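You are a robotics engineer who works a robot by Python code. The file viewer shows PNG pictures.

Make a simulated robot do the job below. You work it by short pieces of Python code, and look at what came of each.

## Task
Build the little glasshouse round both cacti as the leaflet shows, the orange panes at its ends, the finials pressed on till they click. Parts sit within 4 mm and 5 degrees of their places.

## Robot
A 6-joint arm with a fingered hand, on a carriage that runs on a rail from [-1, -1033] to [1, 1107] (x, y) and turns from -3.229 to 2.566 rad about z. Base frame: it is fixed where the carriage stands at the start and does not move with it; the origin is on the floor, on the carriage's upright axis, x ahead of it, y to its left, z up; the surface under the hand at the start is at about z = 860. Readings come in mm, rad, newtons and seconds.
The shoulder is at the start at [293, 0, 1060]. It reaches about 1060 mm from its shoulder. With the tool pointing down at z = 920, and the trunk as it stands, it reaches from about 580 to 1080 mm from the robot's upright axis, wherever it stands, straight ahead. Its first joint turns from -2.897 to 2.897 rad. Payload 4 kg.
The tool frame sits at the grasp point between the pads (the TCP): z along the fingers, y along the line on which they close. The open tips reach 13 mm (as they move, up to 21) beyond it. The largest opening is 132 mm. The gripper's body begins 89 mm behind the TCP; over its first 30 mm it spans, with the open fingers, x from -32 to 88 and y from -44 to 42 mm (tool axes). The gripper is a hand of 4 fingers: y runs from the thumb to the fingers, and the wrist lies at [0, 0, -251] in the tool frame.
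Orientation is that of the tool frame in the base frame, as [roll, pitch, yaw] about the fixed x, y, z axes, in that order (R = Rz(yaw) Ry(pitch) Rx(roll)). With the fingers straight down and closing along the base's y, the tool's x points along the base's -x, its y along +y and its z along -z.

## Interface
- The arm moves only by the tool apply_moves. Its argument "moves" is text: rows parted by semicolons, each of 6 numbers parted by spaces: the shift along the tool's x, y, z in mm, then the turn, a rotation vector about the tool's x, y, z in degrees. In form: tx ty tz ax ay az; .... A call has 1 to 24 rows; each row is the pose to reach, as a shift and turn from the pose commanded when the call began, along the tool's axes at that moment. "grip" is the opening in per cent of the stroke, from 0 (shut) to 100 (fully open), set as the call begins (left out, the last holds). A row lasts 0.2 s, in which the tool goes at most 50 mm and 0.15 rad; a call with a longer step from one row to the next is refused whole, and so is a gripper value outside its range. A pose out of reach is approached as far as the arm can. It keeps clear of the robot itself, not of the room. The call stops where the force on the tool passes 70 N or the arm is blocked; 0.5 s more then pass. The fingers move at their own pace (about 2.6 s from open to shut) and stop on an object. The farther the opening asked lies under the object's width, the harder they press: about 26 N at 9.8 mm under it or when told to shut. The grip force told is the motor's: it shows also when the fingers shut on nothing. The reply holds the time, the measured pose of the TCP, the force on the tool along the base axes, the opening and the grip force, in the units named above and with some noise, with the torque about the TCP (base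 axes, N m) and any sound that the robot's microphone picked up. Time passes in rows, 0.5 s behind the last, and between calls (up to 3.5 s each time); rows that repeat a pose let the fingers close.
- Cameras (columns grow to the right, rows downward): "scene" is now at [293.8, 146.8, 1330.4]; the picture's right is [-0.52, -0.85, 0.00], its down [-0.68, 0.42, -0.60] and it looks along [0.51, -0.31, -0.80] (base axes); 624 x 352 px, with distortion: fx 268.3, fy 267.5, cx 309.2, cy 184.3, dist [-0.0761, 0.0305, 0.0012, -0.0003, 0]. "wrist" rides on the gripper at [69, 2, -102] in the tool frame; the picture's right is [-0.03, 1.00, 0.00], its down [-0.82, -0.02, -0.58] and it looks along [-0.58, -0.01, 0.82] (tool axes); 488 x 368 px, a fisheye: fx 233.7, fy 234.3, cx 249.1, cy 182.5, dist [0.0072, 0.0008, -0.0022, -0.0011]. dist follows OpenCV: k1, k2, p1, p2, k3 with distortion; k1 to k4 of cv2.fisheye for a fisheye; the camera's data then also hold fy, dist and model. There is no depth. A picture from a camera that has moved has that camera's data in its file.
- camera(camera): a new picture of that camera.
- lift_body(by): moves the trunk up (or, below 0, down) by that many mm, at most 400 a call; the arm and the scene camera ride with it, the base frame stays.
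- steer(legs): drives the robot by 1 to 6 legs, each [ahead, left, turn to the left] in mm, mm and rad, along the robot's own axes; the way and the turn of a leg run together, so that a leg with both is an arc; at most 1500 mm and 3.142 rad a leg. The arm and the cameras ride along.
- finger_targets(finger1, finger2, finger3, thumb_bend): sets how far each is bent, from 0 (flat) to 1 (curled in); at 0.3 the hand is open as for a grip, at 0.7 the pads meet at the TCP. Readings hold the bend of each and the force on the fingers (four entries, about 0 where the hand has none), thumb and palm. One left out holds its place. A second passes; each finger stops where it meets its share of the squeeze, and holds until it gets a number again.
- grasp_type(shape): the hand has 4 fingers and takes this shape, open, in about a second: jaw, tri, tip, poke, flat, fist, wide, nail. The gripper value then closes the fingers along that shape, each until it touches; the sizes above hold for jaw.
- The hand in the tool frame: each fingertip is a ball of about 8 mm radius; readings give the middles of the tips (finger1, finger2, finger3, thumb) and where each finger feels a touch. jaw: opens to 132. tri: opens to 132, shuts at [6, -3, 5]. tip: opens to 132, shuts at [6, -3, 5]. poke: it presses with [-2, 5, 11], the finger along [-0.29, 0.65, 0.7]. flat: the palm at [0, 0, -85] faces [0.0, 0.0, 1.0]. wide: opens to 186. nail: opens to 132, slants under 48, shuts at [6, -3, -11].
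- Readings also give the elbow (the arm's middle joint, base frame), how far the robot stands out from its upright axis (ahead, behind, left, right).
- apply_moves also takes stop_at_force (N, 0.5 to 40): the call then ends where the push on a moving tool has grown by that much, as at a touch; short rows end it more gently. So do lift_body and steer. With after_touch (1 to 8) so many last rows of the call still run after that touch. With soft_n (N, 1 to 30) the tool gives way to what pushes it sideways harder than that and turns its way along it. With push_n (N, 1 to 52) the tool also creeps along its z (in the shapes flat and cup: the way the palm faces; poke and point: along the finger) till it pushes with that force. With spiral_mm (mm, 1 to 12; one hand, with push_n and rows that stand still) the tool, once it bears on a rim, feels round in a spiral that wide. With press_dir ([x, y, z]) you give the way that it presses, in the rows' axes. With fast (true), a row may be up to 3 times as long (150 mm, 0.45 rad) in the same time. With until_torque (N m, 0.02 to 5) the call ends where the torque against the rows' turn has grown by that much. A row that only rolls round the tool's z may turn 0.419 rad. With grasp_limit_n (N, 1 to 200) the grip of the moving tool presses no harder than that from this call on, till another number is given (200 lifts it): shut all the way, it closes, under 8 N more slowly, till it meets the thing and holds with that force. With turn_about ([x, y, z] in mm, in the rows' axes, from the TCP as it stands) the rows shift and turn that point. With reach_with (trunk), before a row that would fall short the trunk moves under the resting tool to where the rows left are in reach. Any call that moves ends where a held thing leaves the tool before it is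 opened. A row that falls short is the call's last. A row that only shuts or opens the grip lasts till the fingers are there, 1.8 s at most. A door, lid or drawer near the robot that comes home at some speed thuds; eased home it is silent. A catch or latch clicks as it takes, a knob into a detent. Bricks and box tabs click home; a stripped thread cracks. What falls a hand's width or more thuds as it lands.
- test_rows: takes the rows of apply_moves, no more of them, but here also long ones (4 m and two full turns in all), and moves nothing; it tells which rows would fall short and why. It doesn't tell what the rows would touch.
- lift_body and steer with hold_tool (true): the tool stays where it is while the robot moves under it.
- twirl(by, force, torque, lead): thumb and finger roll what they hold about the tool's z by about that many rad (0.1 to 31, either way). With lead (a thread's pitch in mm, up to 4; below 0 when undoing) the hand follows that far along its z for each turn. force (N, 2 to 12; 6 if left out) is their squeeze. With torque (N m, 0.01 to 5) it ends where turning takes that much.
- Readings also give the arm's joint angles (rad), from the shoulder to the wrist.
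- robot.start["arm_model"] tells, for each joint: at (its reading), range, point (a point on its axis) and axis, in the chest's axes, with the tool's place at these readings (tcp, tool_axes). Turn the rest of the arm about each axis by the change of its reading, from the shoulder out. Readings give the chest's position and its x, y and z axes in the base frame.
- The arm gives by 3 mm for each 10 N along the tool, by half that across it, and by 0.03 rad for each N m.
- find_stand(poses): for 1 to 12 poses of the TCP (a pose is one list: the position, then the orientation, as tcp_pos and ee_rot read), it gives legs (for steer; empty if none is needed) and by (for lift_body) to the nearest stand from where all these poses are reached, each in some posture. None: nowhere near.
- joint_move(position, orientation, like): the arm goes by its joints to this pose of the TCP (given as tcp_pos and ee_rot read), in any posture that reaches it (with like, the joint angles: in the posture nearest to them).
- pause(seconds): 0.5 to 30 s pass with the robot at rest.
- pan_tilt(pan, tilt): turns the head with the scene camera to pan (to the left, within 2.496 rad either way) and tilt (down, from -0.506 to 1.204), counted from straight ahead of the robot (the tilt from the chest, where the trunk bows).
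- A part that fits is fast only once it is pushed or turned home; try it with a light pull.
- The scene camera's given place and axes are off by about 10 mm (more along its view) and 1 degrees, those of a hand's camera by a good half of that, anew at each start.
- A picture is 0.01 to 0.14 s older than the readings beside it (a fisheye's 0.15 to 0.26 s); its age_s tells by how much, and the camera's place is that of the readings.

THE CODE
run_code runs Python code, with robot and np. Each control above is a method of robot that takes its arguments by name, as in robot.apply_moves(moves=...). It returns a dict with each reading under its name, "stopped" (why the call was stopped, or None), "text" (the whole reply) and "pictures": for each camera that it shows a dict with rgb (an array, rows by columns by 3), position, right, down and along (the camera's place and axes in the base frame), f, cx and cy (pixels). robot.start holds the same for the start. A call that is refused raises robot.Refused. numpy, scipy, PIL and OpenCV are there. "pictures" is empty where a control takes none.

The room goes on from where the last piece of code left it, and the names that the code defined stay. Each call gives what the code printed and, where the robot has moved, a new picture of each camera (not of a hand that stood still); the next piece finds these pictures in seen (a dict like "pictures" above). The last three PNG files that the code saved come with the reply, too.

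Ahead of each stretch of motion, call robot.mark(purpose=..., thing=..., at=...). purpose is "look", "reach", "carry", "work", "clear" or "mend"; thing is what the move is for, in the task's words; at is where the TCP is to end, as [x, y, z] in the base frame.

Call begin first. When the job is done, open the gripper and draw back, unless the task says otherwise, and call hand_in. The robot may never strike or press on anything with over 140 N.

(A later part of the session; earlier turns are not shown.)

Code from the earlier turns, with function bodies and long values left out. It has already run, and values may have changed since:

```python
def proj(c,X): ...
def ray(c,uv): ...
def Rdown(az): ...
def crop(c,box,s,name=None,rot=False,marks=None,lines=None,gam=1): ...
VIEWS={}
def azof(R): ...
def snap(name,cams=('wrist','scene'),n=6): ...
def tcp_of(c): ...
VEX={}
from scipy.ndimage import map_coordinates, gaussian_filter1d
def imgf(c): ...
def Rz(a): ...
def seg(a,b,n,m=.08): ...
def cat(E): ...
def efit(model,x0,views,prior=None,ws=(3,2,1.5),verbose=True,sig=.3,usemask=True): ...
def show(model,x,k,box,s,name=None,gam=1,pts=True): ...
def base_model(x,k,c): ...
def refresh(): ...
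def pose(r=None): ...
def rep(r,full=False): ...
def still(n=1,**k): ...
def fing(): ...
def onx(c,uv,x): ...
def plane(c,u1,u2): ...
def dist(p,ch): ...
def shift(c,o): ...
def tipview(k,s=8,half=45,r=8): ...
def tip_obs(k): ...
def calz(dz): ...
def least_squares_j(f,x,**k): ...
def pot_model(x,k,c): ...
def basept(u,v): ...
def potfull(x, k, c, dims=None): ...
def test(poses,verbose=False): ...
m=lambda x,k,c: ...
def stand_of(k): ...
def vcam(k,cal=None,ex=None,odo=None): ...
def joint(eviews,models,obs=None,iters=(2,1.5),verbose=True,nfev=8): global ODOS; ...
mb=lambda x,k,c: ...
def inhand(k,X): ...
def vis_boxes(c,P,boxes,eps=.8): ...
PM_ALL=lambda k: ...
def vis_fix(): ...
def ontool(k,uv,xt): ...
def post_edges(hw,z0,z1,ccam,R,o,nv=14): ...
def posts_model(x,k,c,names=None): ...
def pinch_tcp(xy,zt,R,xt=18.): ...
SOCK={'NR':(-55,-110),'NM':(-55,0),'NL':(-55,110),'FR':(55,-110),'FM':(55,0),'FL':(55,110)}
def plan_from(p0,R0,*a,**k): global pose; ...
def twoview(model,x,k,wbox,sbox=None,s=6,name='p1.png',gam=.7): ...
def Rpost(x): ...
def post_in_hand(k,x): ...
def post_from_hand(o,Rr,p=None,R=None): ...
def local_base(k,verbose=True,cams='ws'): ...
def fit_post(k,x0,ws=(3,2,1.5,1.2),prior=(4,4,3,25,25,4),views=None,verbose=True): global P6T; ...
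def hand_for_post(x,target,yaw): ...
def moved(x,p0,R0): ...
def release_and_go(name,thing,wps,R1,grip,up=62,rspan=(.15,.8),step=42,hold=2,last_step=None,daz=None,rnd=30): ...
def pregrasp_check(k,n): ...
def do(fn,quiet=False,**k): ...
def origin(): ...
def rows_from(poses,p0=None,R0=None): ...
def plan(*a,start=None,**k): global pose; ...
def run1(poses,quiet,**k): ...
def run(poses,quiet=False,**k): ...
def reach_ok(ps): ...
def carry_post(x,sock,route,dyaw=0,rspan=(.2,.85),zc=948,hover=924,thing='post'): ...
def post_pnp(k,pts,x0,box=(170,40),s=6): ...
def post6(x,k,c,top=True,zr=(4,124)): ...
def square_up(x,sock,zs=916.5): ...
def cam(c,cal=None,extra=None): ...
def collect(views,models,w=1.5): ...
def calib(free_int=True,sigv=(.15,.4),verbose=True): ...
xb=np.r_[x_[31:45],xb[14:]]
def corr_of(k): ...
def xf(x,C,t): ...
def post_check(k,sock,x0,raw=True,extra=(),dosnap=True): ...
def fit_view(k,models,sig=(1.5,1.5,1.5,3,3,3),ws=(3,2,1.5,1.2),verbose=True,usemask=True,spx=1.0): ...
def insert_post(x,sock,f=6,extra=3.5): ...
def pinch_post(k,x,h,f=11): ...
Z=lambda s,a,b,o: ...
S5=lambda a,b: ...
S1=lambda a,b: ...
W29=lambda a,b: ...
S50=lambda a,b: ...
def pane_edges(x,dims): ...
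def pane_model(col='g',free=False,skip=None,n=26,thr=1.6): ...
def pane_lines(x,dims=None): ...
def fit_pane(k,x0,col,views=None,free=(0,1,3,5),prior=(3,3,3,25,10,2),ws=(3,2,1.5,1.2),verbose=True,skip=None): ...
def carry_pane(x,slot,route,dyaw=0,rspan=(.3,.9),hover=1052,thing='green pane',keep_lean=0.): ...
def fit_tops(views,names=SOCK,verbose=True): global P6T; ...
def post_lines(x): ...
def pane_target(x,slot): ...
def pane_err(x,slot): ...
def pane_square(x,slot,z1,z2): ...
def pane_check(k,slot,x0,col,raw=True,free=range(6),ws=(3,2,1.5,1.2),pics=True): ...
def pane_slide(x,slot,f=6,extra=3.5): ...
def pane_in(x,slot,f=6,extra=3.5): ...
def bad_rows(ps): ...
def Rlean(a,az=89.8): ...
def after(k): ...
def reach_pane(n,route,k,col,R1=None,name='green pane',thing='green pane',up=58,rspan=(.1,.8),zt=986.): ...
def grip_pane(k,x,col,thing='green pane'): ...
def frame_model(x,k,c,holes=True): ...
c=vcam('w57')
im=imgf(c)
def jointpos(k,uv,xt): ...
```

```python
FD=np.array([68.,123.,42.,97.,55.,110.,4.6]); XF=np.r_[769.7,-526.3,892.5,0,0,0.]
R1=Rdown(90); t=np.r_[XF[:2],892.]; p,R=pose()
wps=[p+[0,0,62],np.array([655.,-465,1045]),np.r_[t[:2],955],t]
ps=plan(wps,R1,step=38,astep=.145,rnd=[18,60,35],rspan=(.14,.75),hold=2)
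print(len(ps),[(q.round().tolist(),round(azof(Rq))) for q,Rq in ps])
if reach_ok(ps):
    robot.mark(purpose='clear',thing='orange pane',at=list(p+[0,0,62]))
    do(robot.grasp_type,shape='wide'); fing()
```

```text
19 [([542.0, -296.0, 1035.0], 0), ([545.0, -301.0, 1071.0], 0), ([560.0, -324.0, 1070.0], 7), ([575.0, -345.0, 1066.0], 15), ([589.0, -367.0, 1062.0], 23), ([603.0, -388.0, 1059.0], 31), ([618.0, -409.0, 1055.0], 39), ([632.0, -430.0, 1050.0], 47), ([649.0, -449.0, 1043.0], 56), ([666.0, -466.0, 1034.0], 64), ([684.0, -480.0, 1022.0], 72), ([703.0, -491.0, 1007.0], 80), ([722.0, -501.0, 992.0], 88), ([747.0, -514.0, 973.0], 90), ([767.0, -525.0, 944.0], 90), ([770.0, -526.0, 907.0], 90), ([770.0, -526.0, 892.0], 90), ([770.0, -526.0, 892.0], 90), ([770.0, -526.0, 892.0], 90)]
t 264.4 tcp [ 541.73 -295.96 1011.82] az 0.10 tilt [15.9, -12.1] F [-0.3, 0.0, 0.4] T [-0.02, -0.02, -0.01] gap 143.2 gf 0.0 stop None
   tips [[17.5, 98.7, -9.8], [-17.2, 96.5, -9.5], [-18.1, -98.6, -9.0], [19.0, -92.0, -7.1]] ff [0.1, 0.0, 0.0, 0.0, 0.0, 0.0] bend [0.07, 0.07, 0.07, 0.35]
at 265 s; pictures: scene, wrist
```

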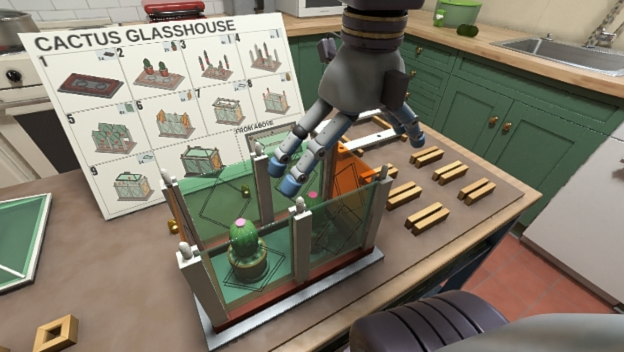

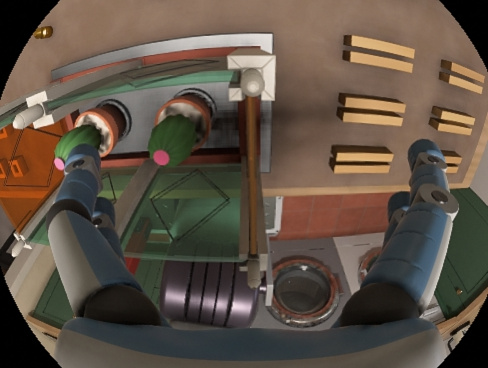

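```python
p,R=pose(); R1=Rdown(90); t=np.r_[XF[:2],893.]
wps=[p+[0,0,64],np.array([655.,-465,1048]),np.r_[t[:2],960],t]
ps=plan(wps,R1,step=38,astep=.145,rnd=[18,60,35],rspan=(.14,.75),hold=2)
robot.mark(purpose='reach',thing='top frame',at=list(t))
if reach_ok(ps):
    run(ps,grip=88); fing(); snap('77'); VEX['s77']=VEX['s50']
    def fit_frame(views,x0,free=range(6),prior=(4,4,3,15,15,2),ws=(4,3,2,1.5),verbose=True,usemask=True):
        x0=np.array(x0,float); free=list(free)
        def full(u): x=x0.copy(); x[free]=u; return x
        return full(efit(lambda u,k,c:frame_model(full(u),k,c),x0[free],views,prior=[prior[i] for i in free],ws=ws,verbose=verbose,usemask=usemask))
    x77=fit_frame(['w77'],XF,ws=(8,6,4,3,2,1.5)); p,R=pose(); print('in hand',R.T@(x77[:3]-p))
    show(frame_model,x77,'w77',(0,0,488,368),3,'a.png')
```

```text
t 268.5 tcp [ 768.78 -525.6   888.5 ] az 89.81 tilt [-4.1, 1.9] F [-0.3, 0.6, 0.3] T [0.01, 0.02, -0.01] gap 164.1 gf 0.0 stop None
    mean force: [0.2, -0.03, -0.35]
   tips [[17.6, 90.3, -5.2], [-18.2, 89.1, -5.0], [-17.8, -89.8, -4.8], [18.1, -89.0, -4.9]] ff [0.0, 0.0, 0.0, 0.0, 0.0, 0.0] bend [0.15, 0.16, 0.15, 0.07]
fit [ 768.62 -526.7   891.66   -3.07    1.3    -0.22] 
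 sd [0.04 0.11 0.04 1.1  0.52 0.02] n 163 med px 0.10
in hand [-1.1  -0.17 -3.16]
at 269 s; pictures: scene, wrist, a.png
```

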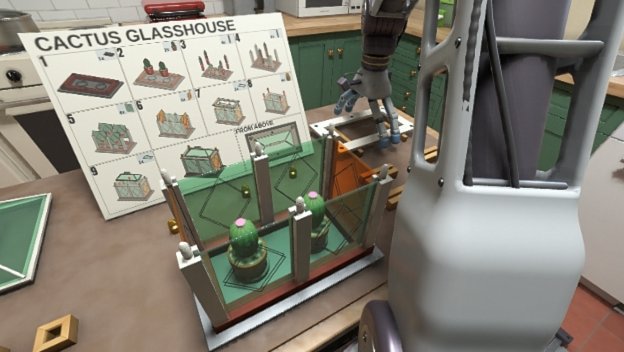

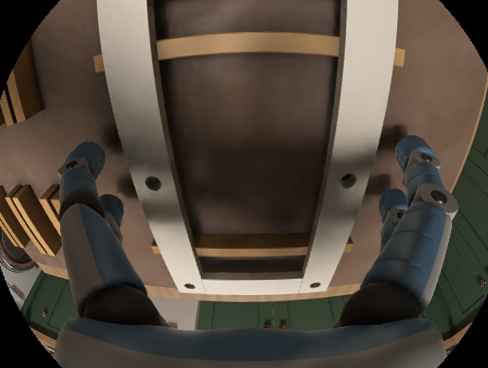

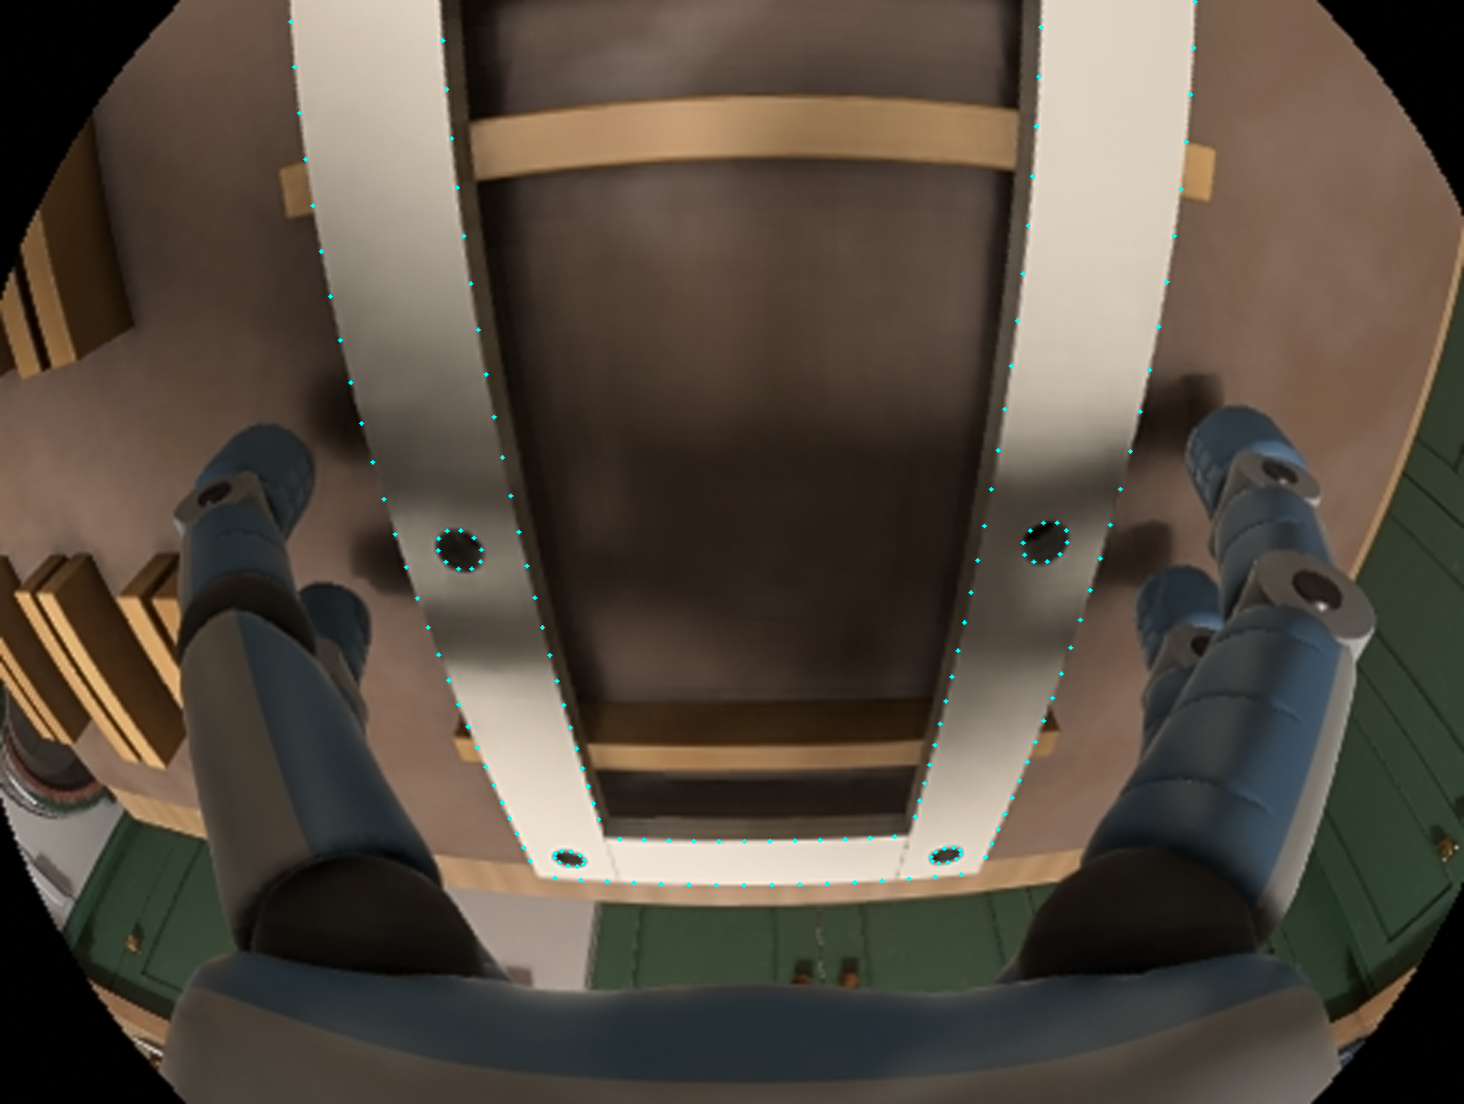

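```python
print(jointpos('w77',(1280/3,473/3),26.5),jointpos('w77',(213/3,494/3),26.5))
robot.mark(purpose='reach',thing='top frame',at=list(pose()[0]))
r=still(6,grip=0,grasp_limit_n=12); fing()
snap('78'); VEX['s78']=VEX['s50']
x78=fit_frame(['w78'],x77); p,R=pose(); print('in hand',R.T@(x78[:3]-p))
show(frame_model,x78,'w78',(0,0,488,368),3,'a.png')
```

```text
[ 26.5  84.6 -25.3] [ 26.5 -86.2 -25.8]
t 270.9 tcp [ 770.36 -525.25  890.44] az 89.88 tilt [-5.0, 1.4] F [0.1, -0.1, 1.7] T [-0.07, -0.03, 0.03] gap 130.5 gf 12.3 stop None
    mean force: [0.26, -0.04, 0.91]
    touch: [[17.7, 66.0, -2.0], [-18.3, 65.6, -3.1], [-18.2, -69.9, -2.5], [19.2, -69.7, -2.6]]
   tips [[17.7, 71.9, 5.0], [-18.8, 71.5, 4.5], [-18.4, -76.6, 4.4], [19.4, -75.6, 3.8]] ff [11.5, 11.9, 11.7, 0.0, 10.5, 0.0] bend [0.31, 0.31, 0.29, 0.31]
fit [ 768.45 -526.51  892.26    0.92   -0.6     0.08] 
 sd [0.04 0.1  0.05 1.1  0.54 0.02] n 156 med px 0.10
in hand [-1.27 -1.92 -1.82]
at 271 s; pictures: scene, wrist, a.png
```

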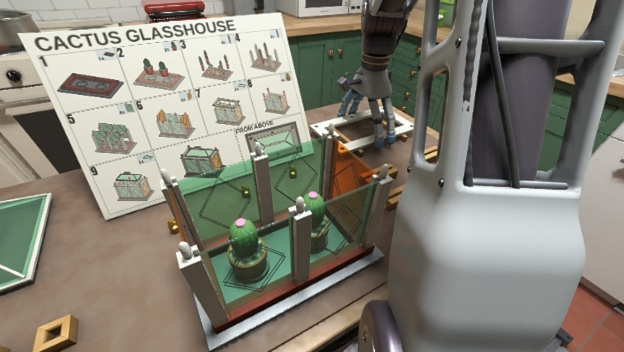

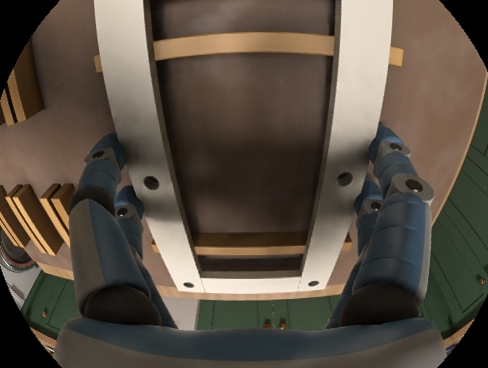

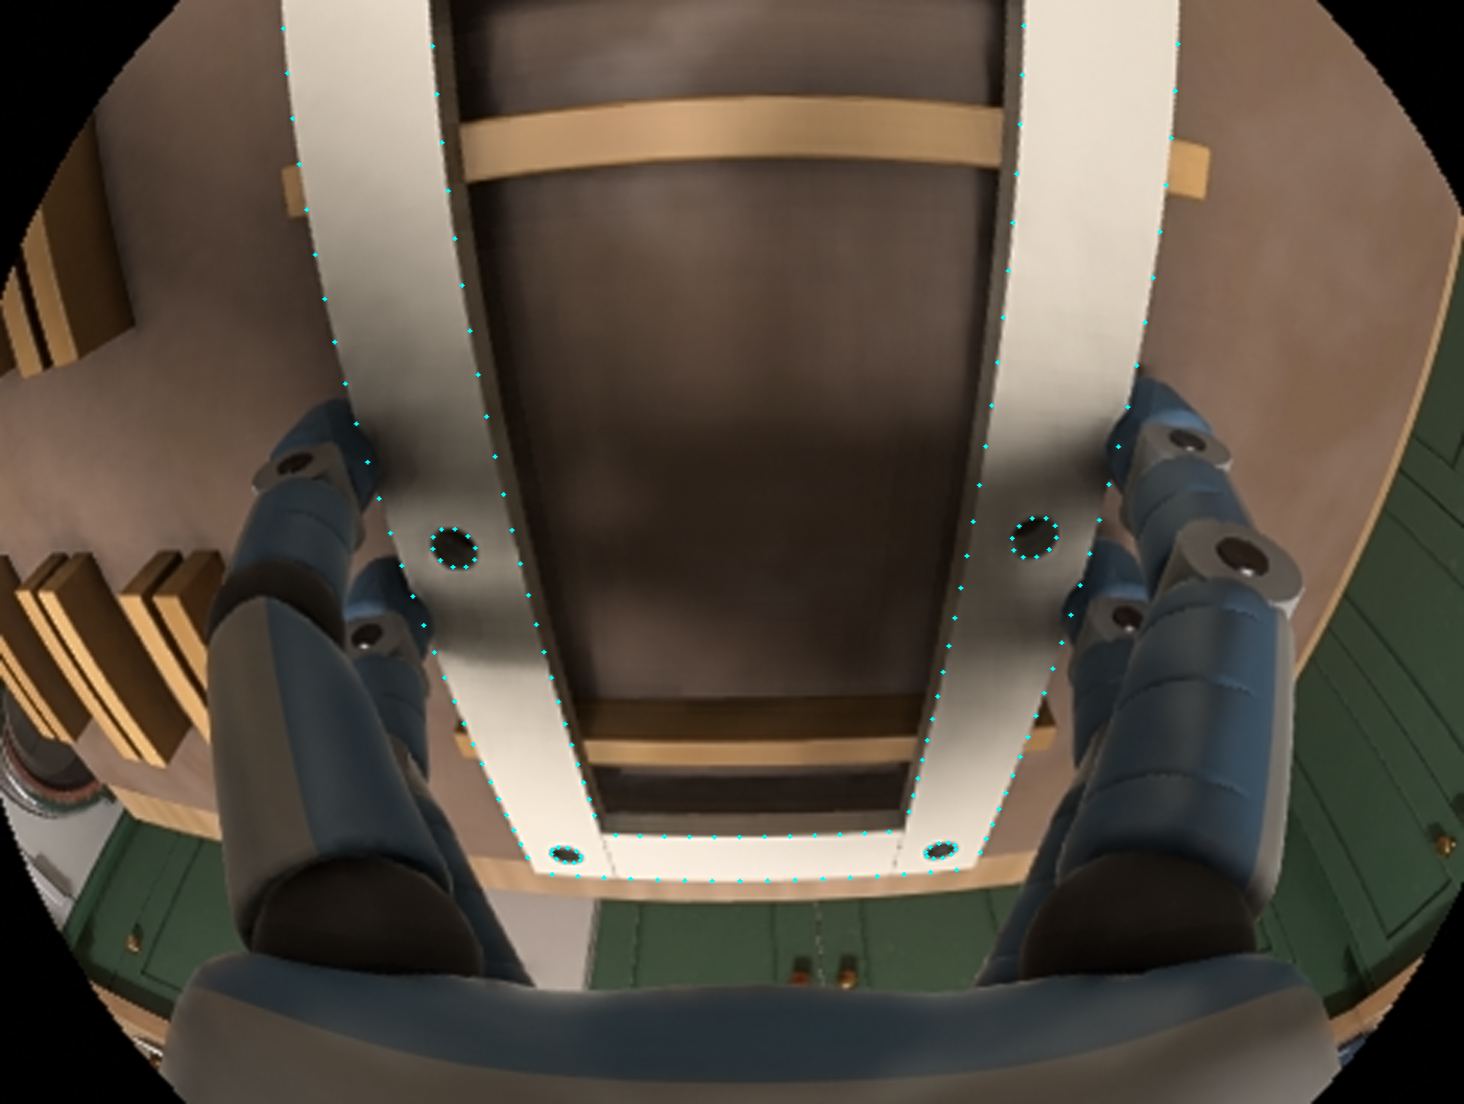

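```python
p0,R0=pose(); tgt=np.r_[xb[:2],1034.]
robot.mark(purpose='carry',thing='top frame',at=list(tgt))
run([(p0+[0,0,d],R0) for d in (4,11,20,28,32,32)]); fing()
snap('79'); VEX['s79']=VEX['s50']
x79=fit_frame(['w79'],moved(x78,p0,R0)); p,R=pose(); print('in hand',R.T@(x79[:3]-p))
```

```text
t 272.4 tcp [ 768.91 -526.24  921.45] az 89.75 tilt [-4.0, 1.4] F [0.6, -0.6, -1.1] T [-0.01, 0.0, 0.0] gap 130.0 gf 12.7 stop None
    touch: [[18.0, 65.8, -1.7], [-17.4, 65.4, -2.1], [-17.5, -69.5, -2.0], [19.1, -69.4, -1.9]]
   tips [[17.7, 71.9, 5.0], [-18.8, 71.5, 4.5], [-18.4, -76.6, 4.4], [19.4, -75.6, 3.8]] ff [11.5, 12.0, 11.9, 0.0, 11.2, 0.0] bend [0.31, 0.31, 0.29, 0.31]
fit [ 766.95 -527.56  923.05    0.22   -8.32   -0.06] 
 sd [0.04 0.13 0.05 1.13 0.57 0.02] n 142 med px 0.10
in hand [-1.32 -1.96 -1.6 ]
at 272 s; pictures: scene, wrist
```

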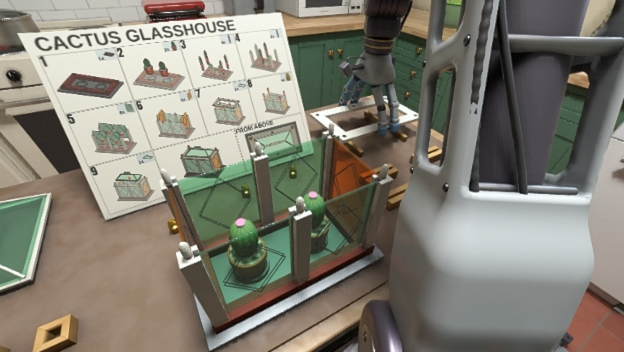

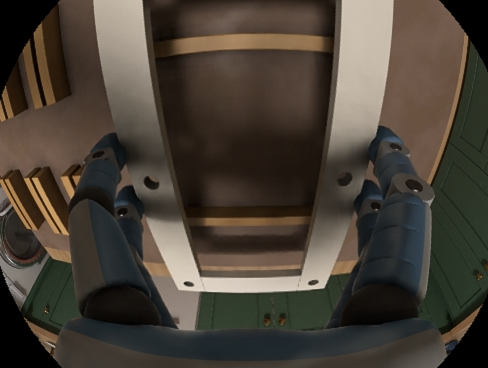

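```python
p,R=pose(); o,Rr=R.T@(x79[:3]-p),R.T@Rpost(x79); R1=Rz(xb[2])@Rr.T
pp=plan([np.array([752.,-522,975]),np.array([655.,-492,1069]),np.array([546.,-375,1071]),np.r_[xb[0],xb[1]-40,1069],np.r_[xb[:2],1059]],R1,start=(x79[:3],R),step=32,astep=.14,rnd=[25,40,50,18],hold=2)
ps=[(q-Rq@o,Rq) for q,Rq in pp]; print(len(ps))
robot.mark(purpose='carry',thing='top frame',at=list(np.r_[xb[:2],1034.]))
if reach_ok(ps):
    run(ps); fing(); xp=post_from_hand(o,Rr); print(xp)
    snap('80'); VEX['s80']=VEX['s50']
    xr=fit_frame(['w80'],xp); p,R=pose(); print('in hand',R.T@(xr[:3]-p))
    crop(vcam('w80'),(0,0,488,368),4,'a.png',gam=.8); crop(vcam('s80'),(130,40,440,352),5,'b.png',gam=.8)
```

```text
20
t 276.4 tcp [ 543.81 -182.76 1058.39] az 89.80 tilt [1.3, -3.7] F [0.7, 0.2, -0.5] T [0.04, -0.01, 0.02] gap 128.1 gf 12.5 stop None
    mean force: [0.37, 0.7, -0.9]
    touch: [[17.6, 67.1, -3.3], [-18.5, 68.4, -2.3], [-18.2, -67.9, -1.9], [18.9, -69.9, -0.9]]
   tips [[18.6, 72.5, 5.2], [-18.1, 73.2, 4.8], [-18.3, -73.7, 4.4], [19.7, -73.9, 4.7]] ff [11.8, 12.3, 13.2, 0.0, 11.1, 0.0] bend [0.31, 0.31, 0.3, 0.31]
[ 541.84 -184.07 1059.99   -5.14   -3.23   -0.01]
fit [ 542.98 -184.03 1060.16   -5.87   -2.94   -0.  ] 
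 sd [0.04 0.14 0.05 1.16 0.61 0.02] n 150 med px 0.12
in hand [-1.28 -0.82 -1.76]
at 276 s; pictures: scene, wrist, a.png, b.png
```

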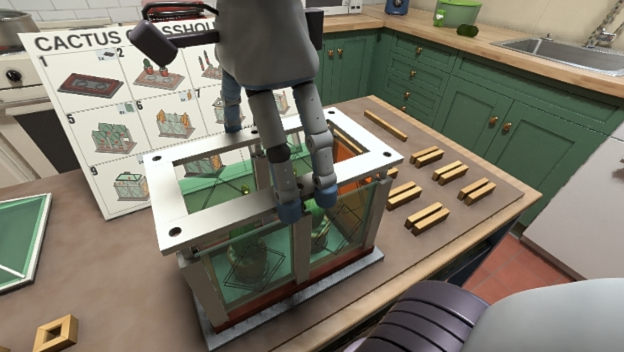

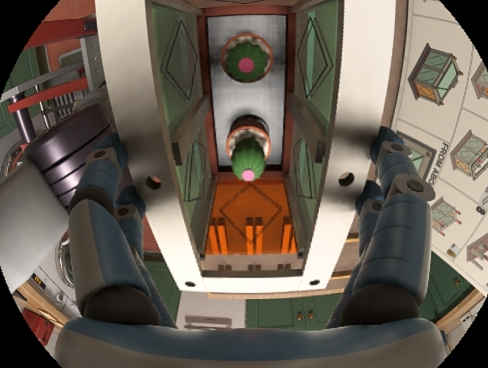

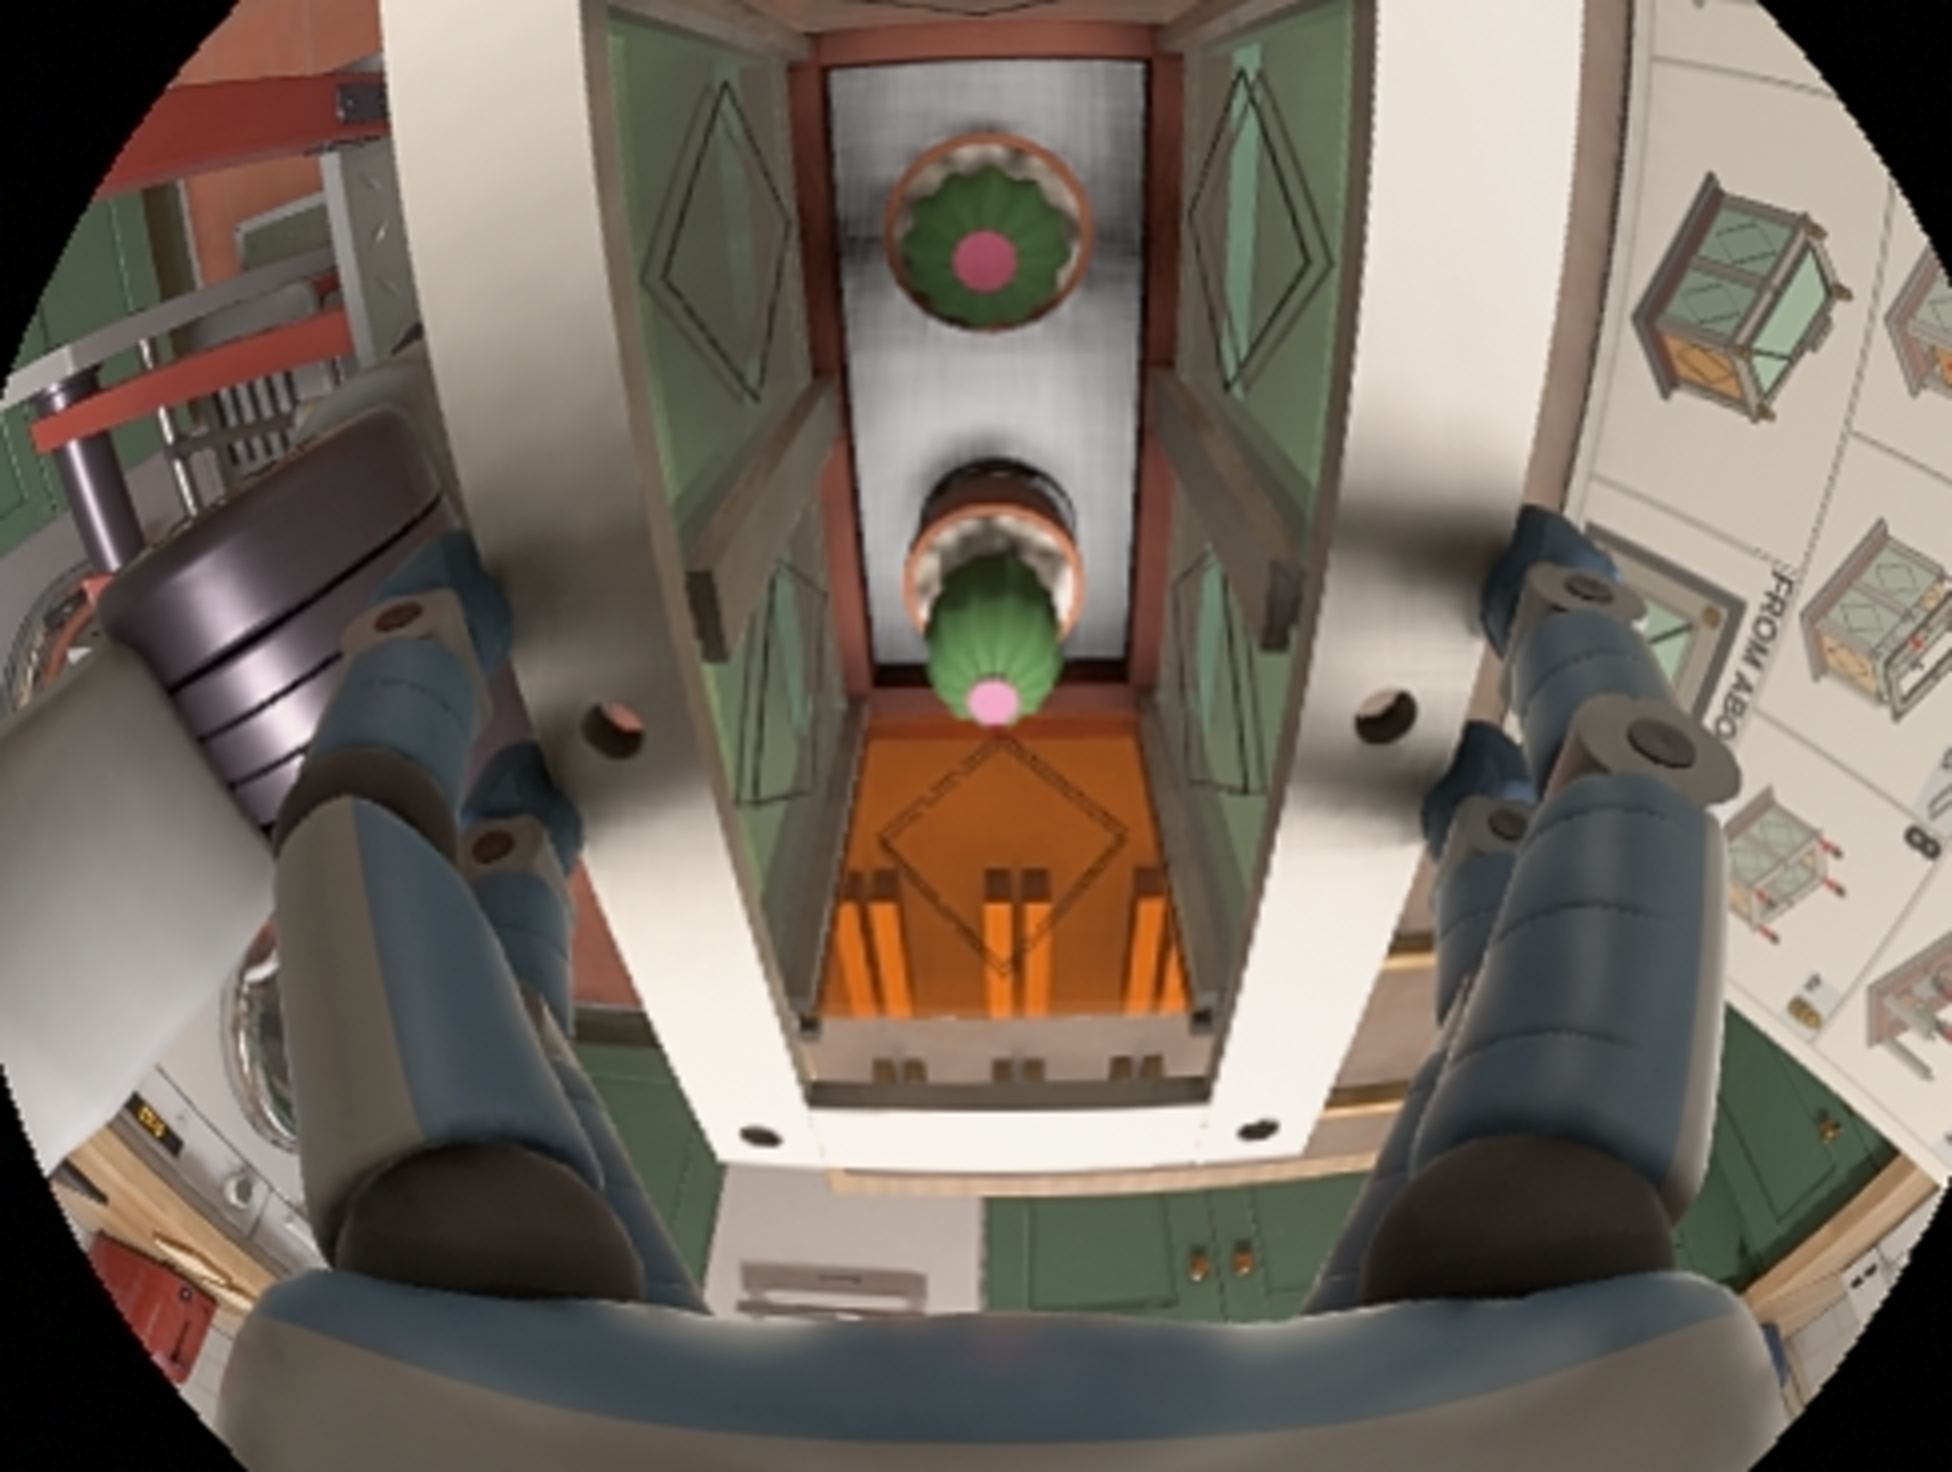

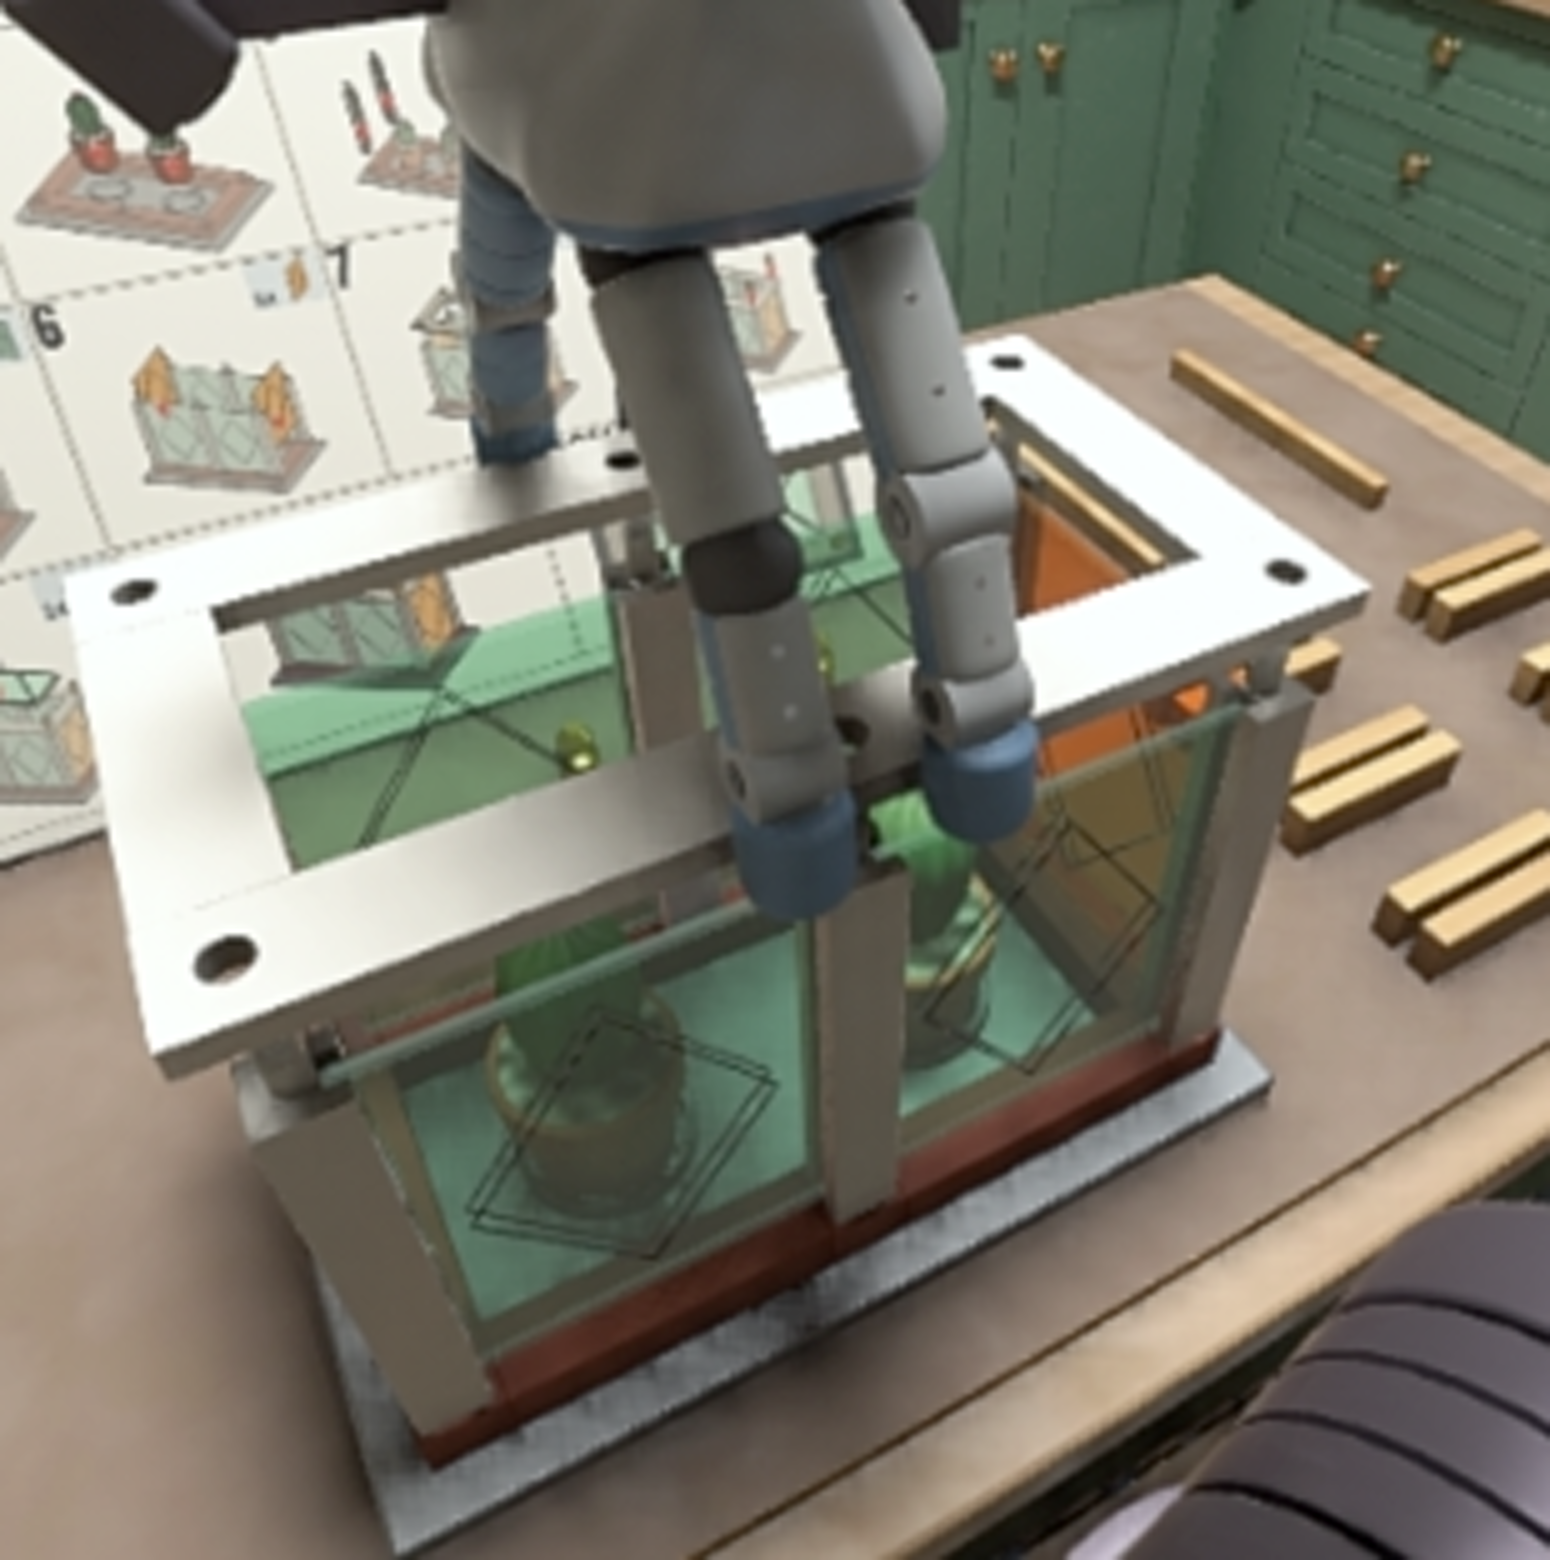

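```python
inner_model=lambda x,k,c:[base_model(x,k,c)[2]]
def posts_inner(x,k,c):
    E=[]
    for n in SOCK:
        sx,sy=SOCK[n]; s=basept(sx,sy); i=-np.sign(sx)
        for j in ((-1,1) if sy==0 else ((1,) if sy<0 else (-1,))):
            q=s+(Rz(xb[2])@[9*i,9*j,0])[:2]; E.append(seg(np.r_[q,905],np.r_[q,1022],14,.02))
        if sy==0: E.append(seg(np.r_[s+[9*i,-8],1026.2],np.r_[s+[9*i,8],1026.2],5,.1))
    return [cat(E)+(dict(thr=2.),)]
VEX['w80']=fit_view('w80',[(inner_model,xb),(posts_inner,None)])
x0=xf(xr,*corr_of('w80')); print('wrist only',x0)
xs=fit_frame(['s80'],x0); 
x80=fit_frame(['w80','s80'],x0)
print('err',x80[:2]-xb[:2],'yaw',x80[5]-xb[2])
show(lambda x,k,c:frame_model(x,k,c)+inner_model(xb,k,c)+posts_inner(None,k,c),x80,'w80',(80,0,420,310),5,'a.png',gam=.8)
show(frame_model,x80,'s80',(130,90,420,270),6,'b.png',gam=.9)
fit_tops(['s75'])
```

```text
view w80 dpos [-0.46 -1.37 -0.13] drot [-1.96  0.61 -1.16] n 143 med 0.24
wrist only [ 542.37 -185.6  1060.18   -5.27   -0.97   -0.07]
fit [ 542.81 -184.8  1059.53   -5.71   -2.87    0.04] 
 sd [0.18 0.06 0.12 1.32 1.13 0.06] n 154 med px 0.13
fit [ 542.3  -184.89 1060.21   -6.6     0.27   -0.06] 
 sd [0.03 0.05 0.04 0.78 0.46 0.02] n 300 med px 0.16
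err [0.47 0.76] yaw 0.14002472708775293
   NR foot [-1.35  2.04] lean [ 13.17 -13.09] top off [0.36 0.35]
   NM foot [ 0.17 -0.17] lean [-0.05  0.61] top off [ 0.16 -0.09]
   NL foot [-1.78  0.63] lean [10.14 -5.92] top off [-0.47 -0.13]
   FR foot [ 3.26 -2.03] lean [-21.03  11.42] top off [ 0.53 -0.55]
   FM foot [-2.67  0.91] lean [19.55 -7.12] top off [-0.14 -0.01]
   FL foot [0.62 1.66] lean [ -6.26 -10.77] top off [-0.19  0.27]
at 276 s; pictures: a.png, b.png
```

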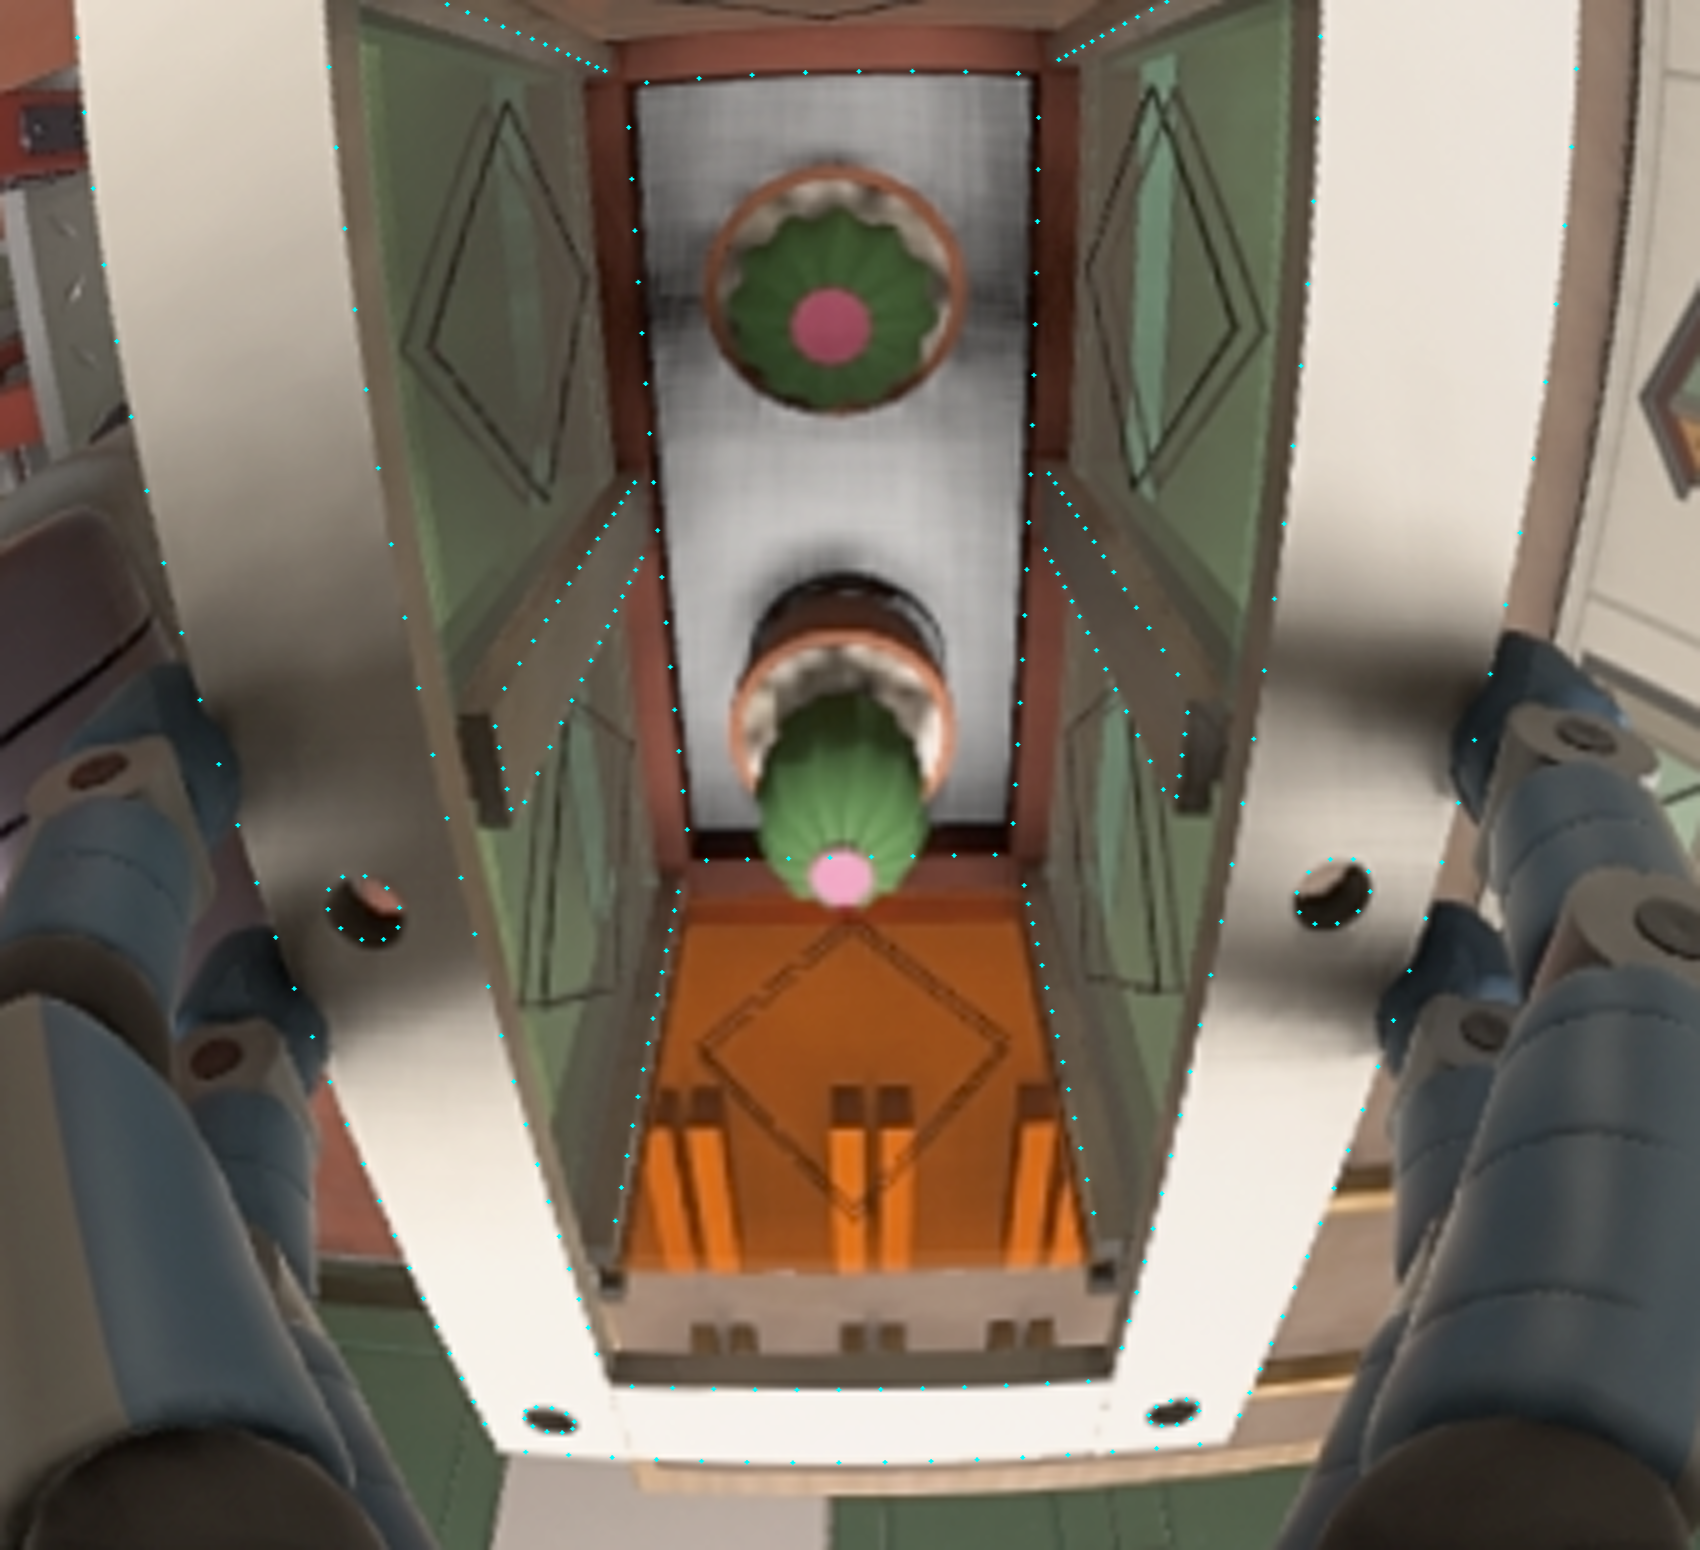

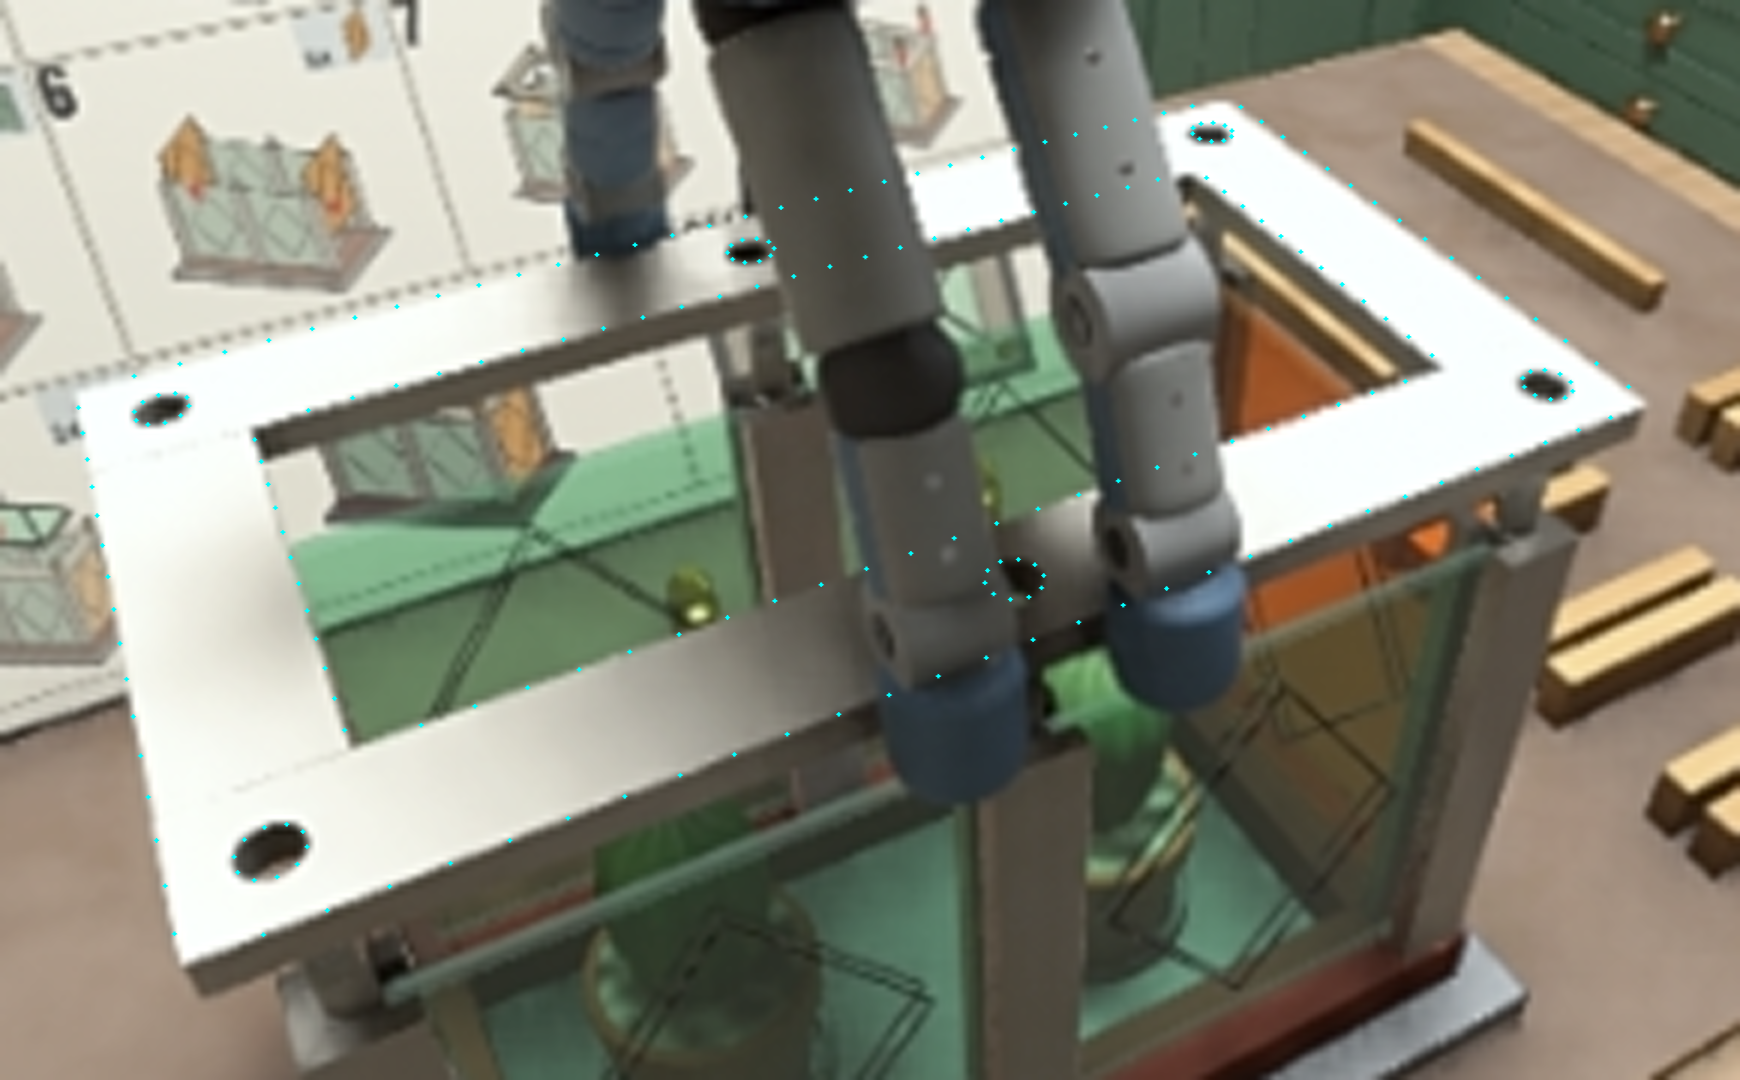

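```python
p0,R0=pose(); x=x80+[.2,0,-.2,0,0,0]; z1=1056.5
p1,R1=hand_for_post(x,[xb[0],xb[1],z1],xb[2]); print(p1-p0)
D=z1-1034.3
robot.mark(purpose='work',thing='top frame onto the pegs',at=list(p1-[0,0,D]))
run([(p1-[0,0,q],R1) for q in np.r_[0,2.5,5,8,11,14,17.5,21,24,26]],stop_at_force=9); fing()
print('went down %.1f of %.1f'%(p0[2]-pose()[0][2],x[2]-1034.3))
snap('81'); VEX['s81']=VEX['s50']
x81=fit_frame(['s81'],moved(x,p0,R0))
crop(vcam('w81'),(60,0,440,320),4,'a.png',gam=.8); crop(vcam('s81'),(130,80,440,352),6,'b.png',gam=.9)
```

```text
[-0.67 -0.76 -3.52]
t 278.7 tcp [ 543.37 -186.52 1032.73] az 89.85 tilt [-4.6, -5.5] F [-0.1, 0.8, 8.3] T [-0.03, -0.05, -0.03] gap 128.0 gf 11.7 stop None
    touch: [[17.5, 67.2, -2.6], [-17.9, 68.1, -3.1], [-17.9, -67.9, -1.8], [18.5, -68.3, -2.5]]
   tips [[18.6, 72.5, 5.2], [-18.1, 73.2, 4.8], [-18.3, -73.7, 4.4], [19.7, -73.9, 4.7]] ff [11.5, 11.7, 12.8, 0.0, 10.6, 0.1] bend [0.31, 0.3, 0.3, 0.31]
went down 25.7 of 25.7
fit [ 542.93 -186.66 1033.77   -3.06    0.03    0.04] 
 sd [0.17 0.06 0.14 1.38 1.43 0.07] n 154 med px 0.11
at 279 s; pictures: scene, wrist, a.png, b.png
```

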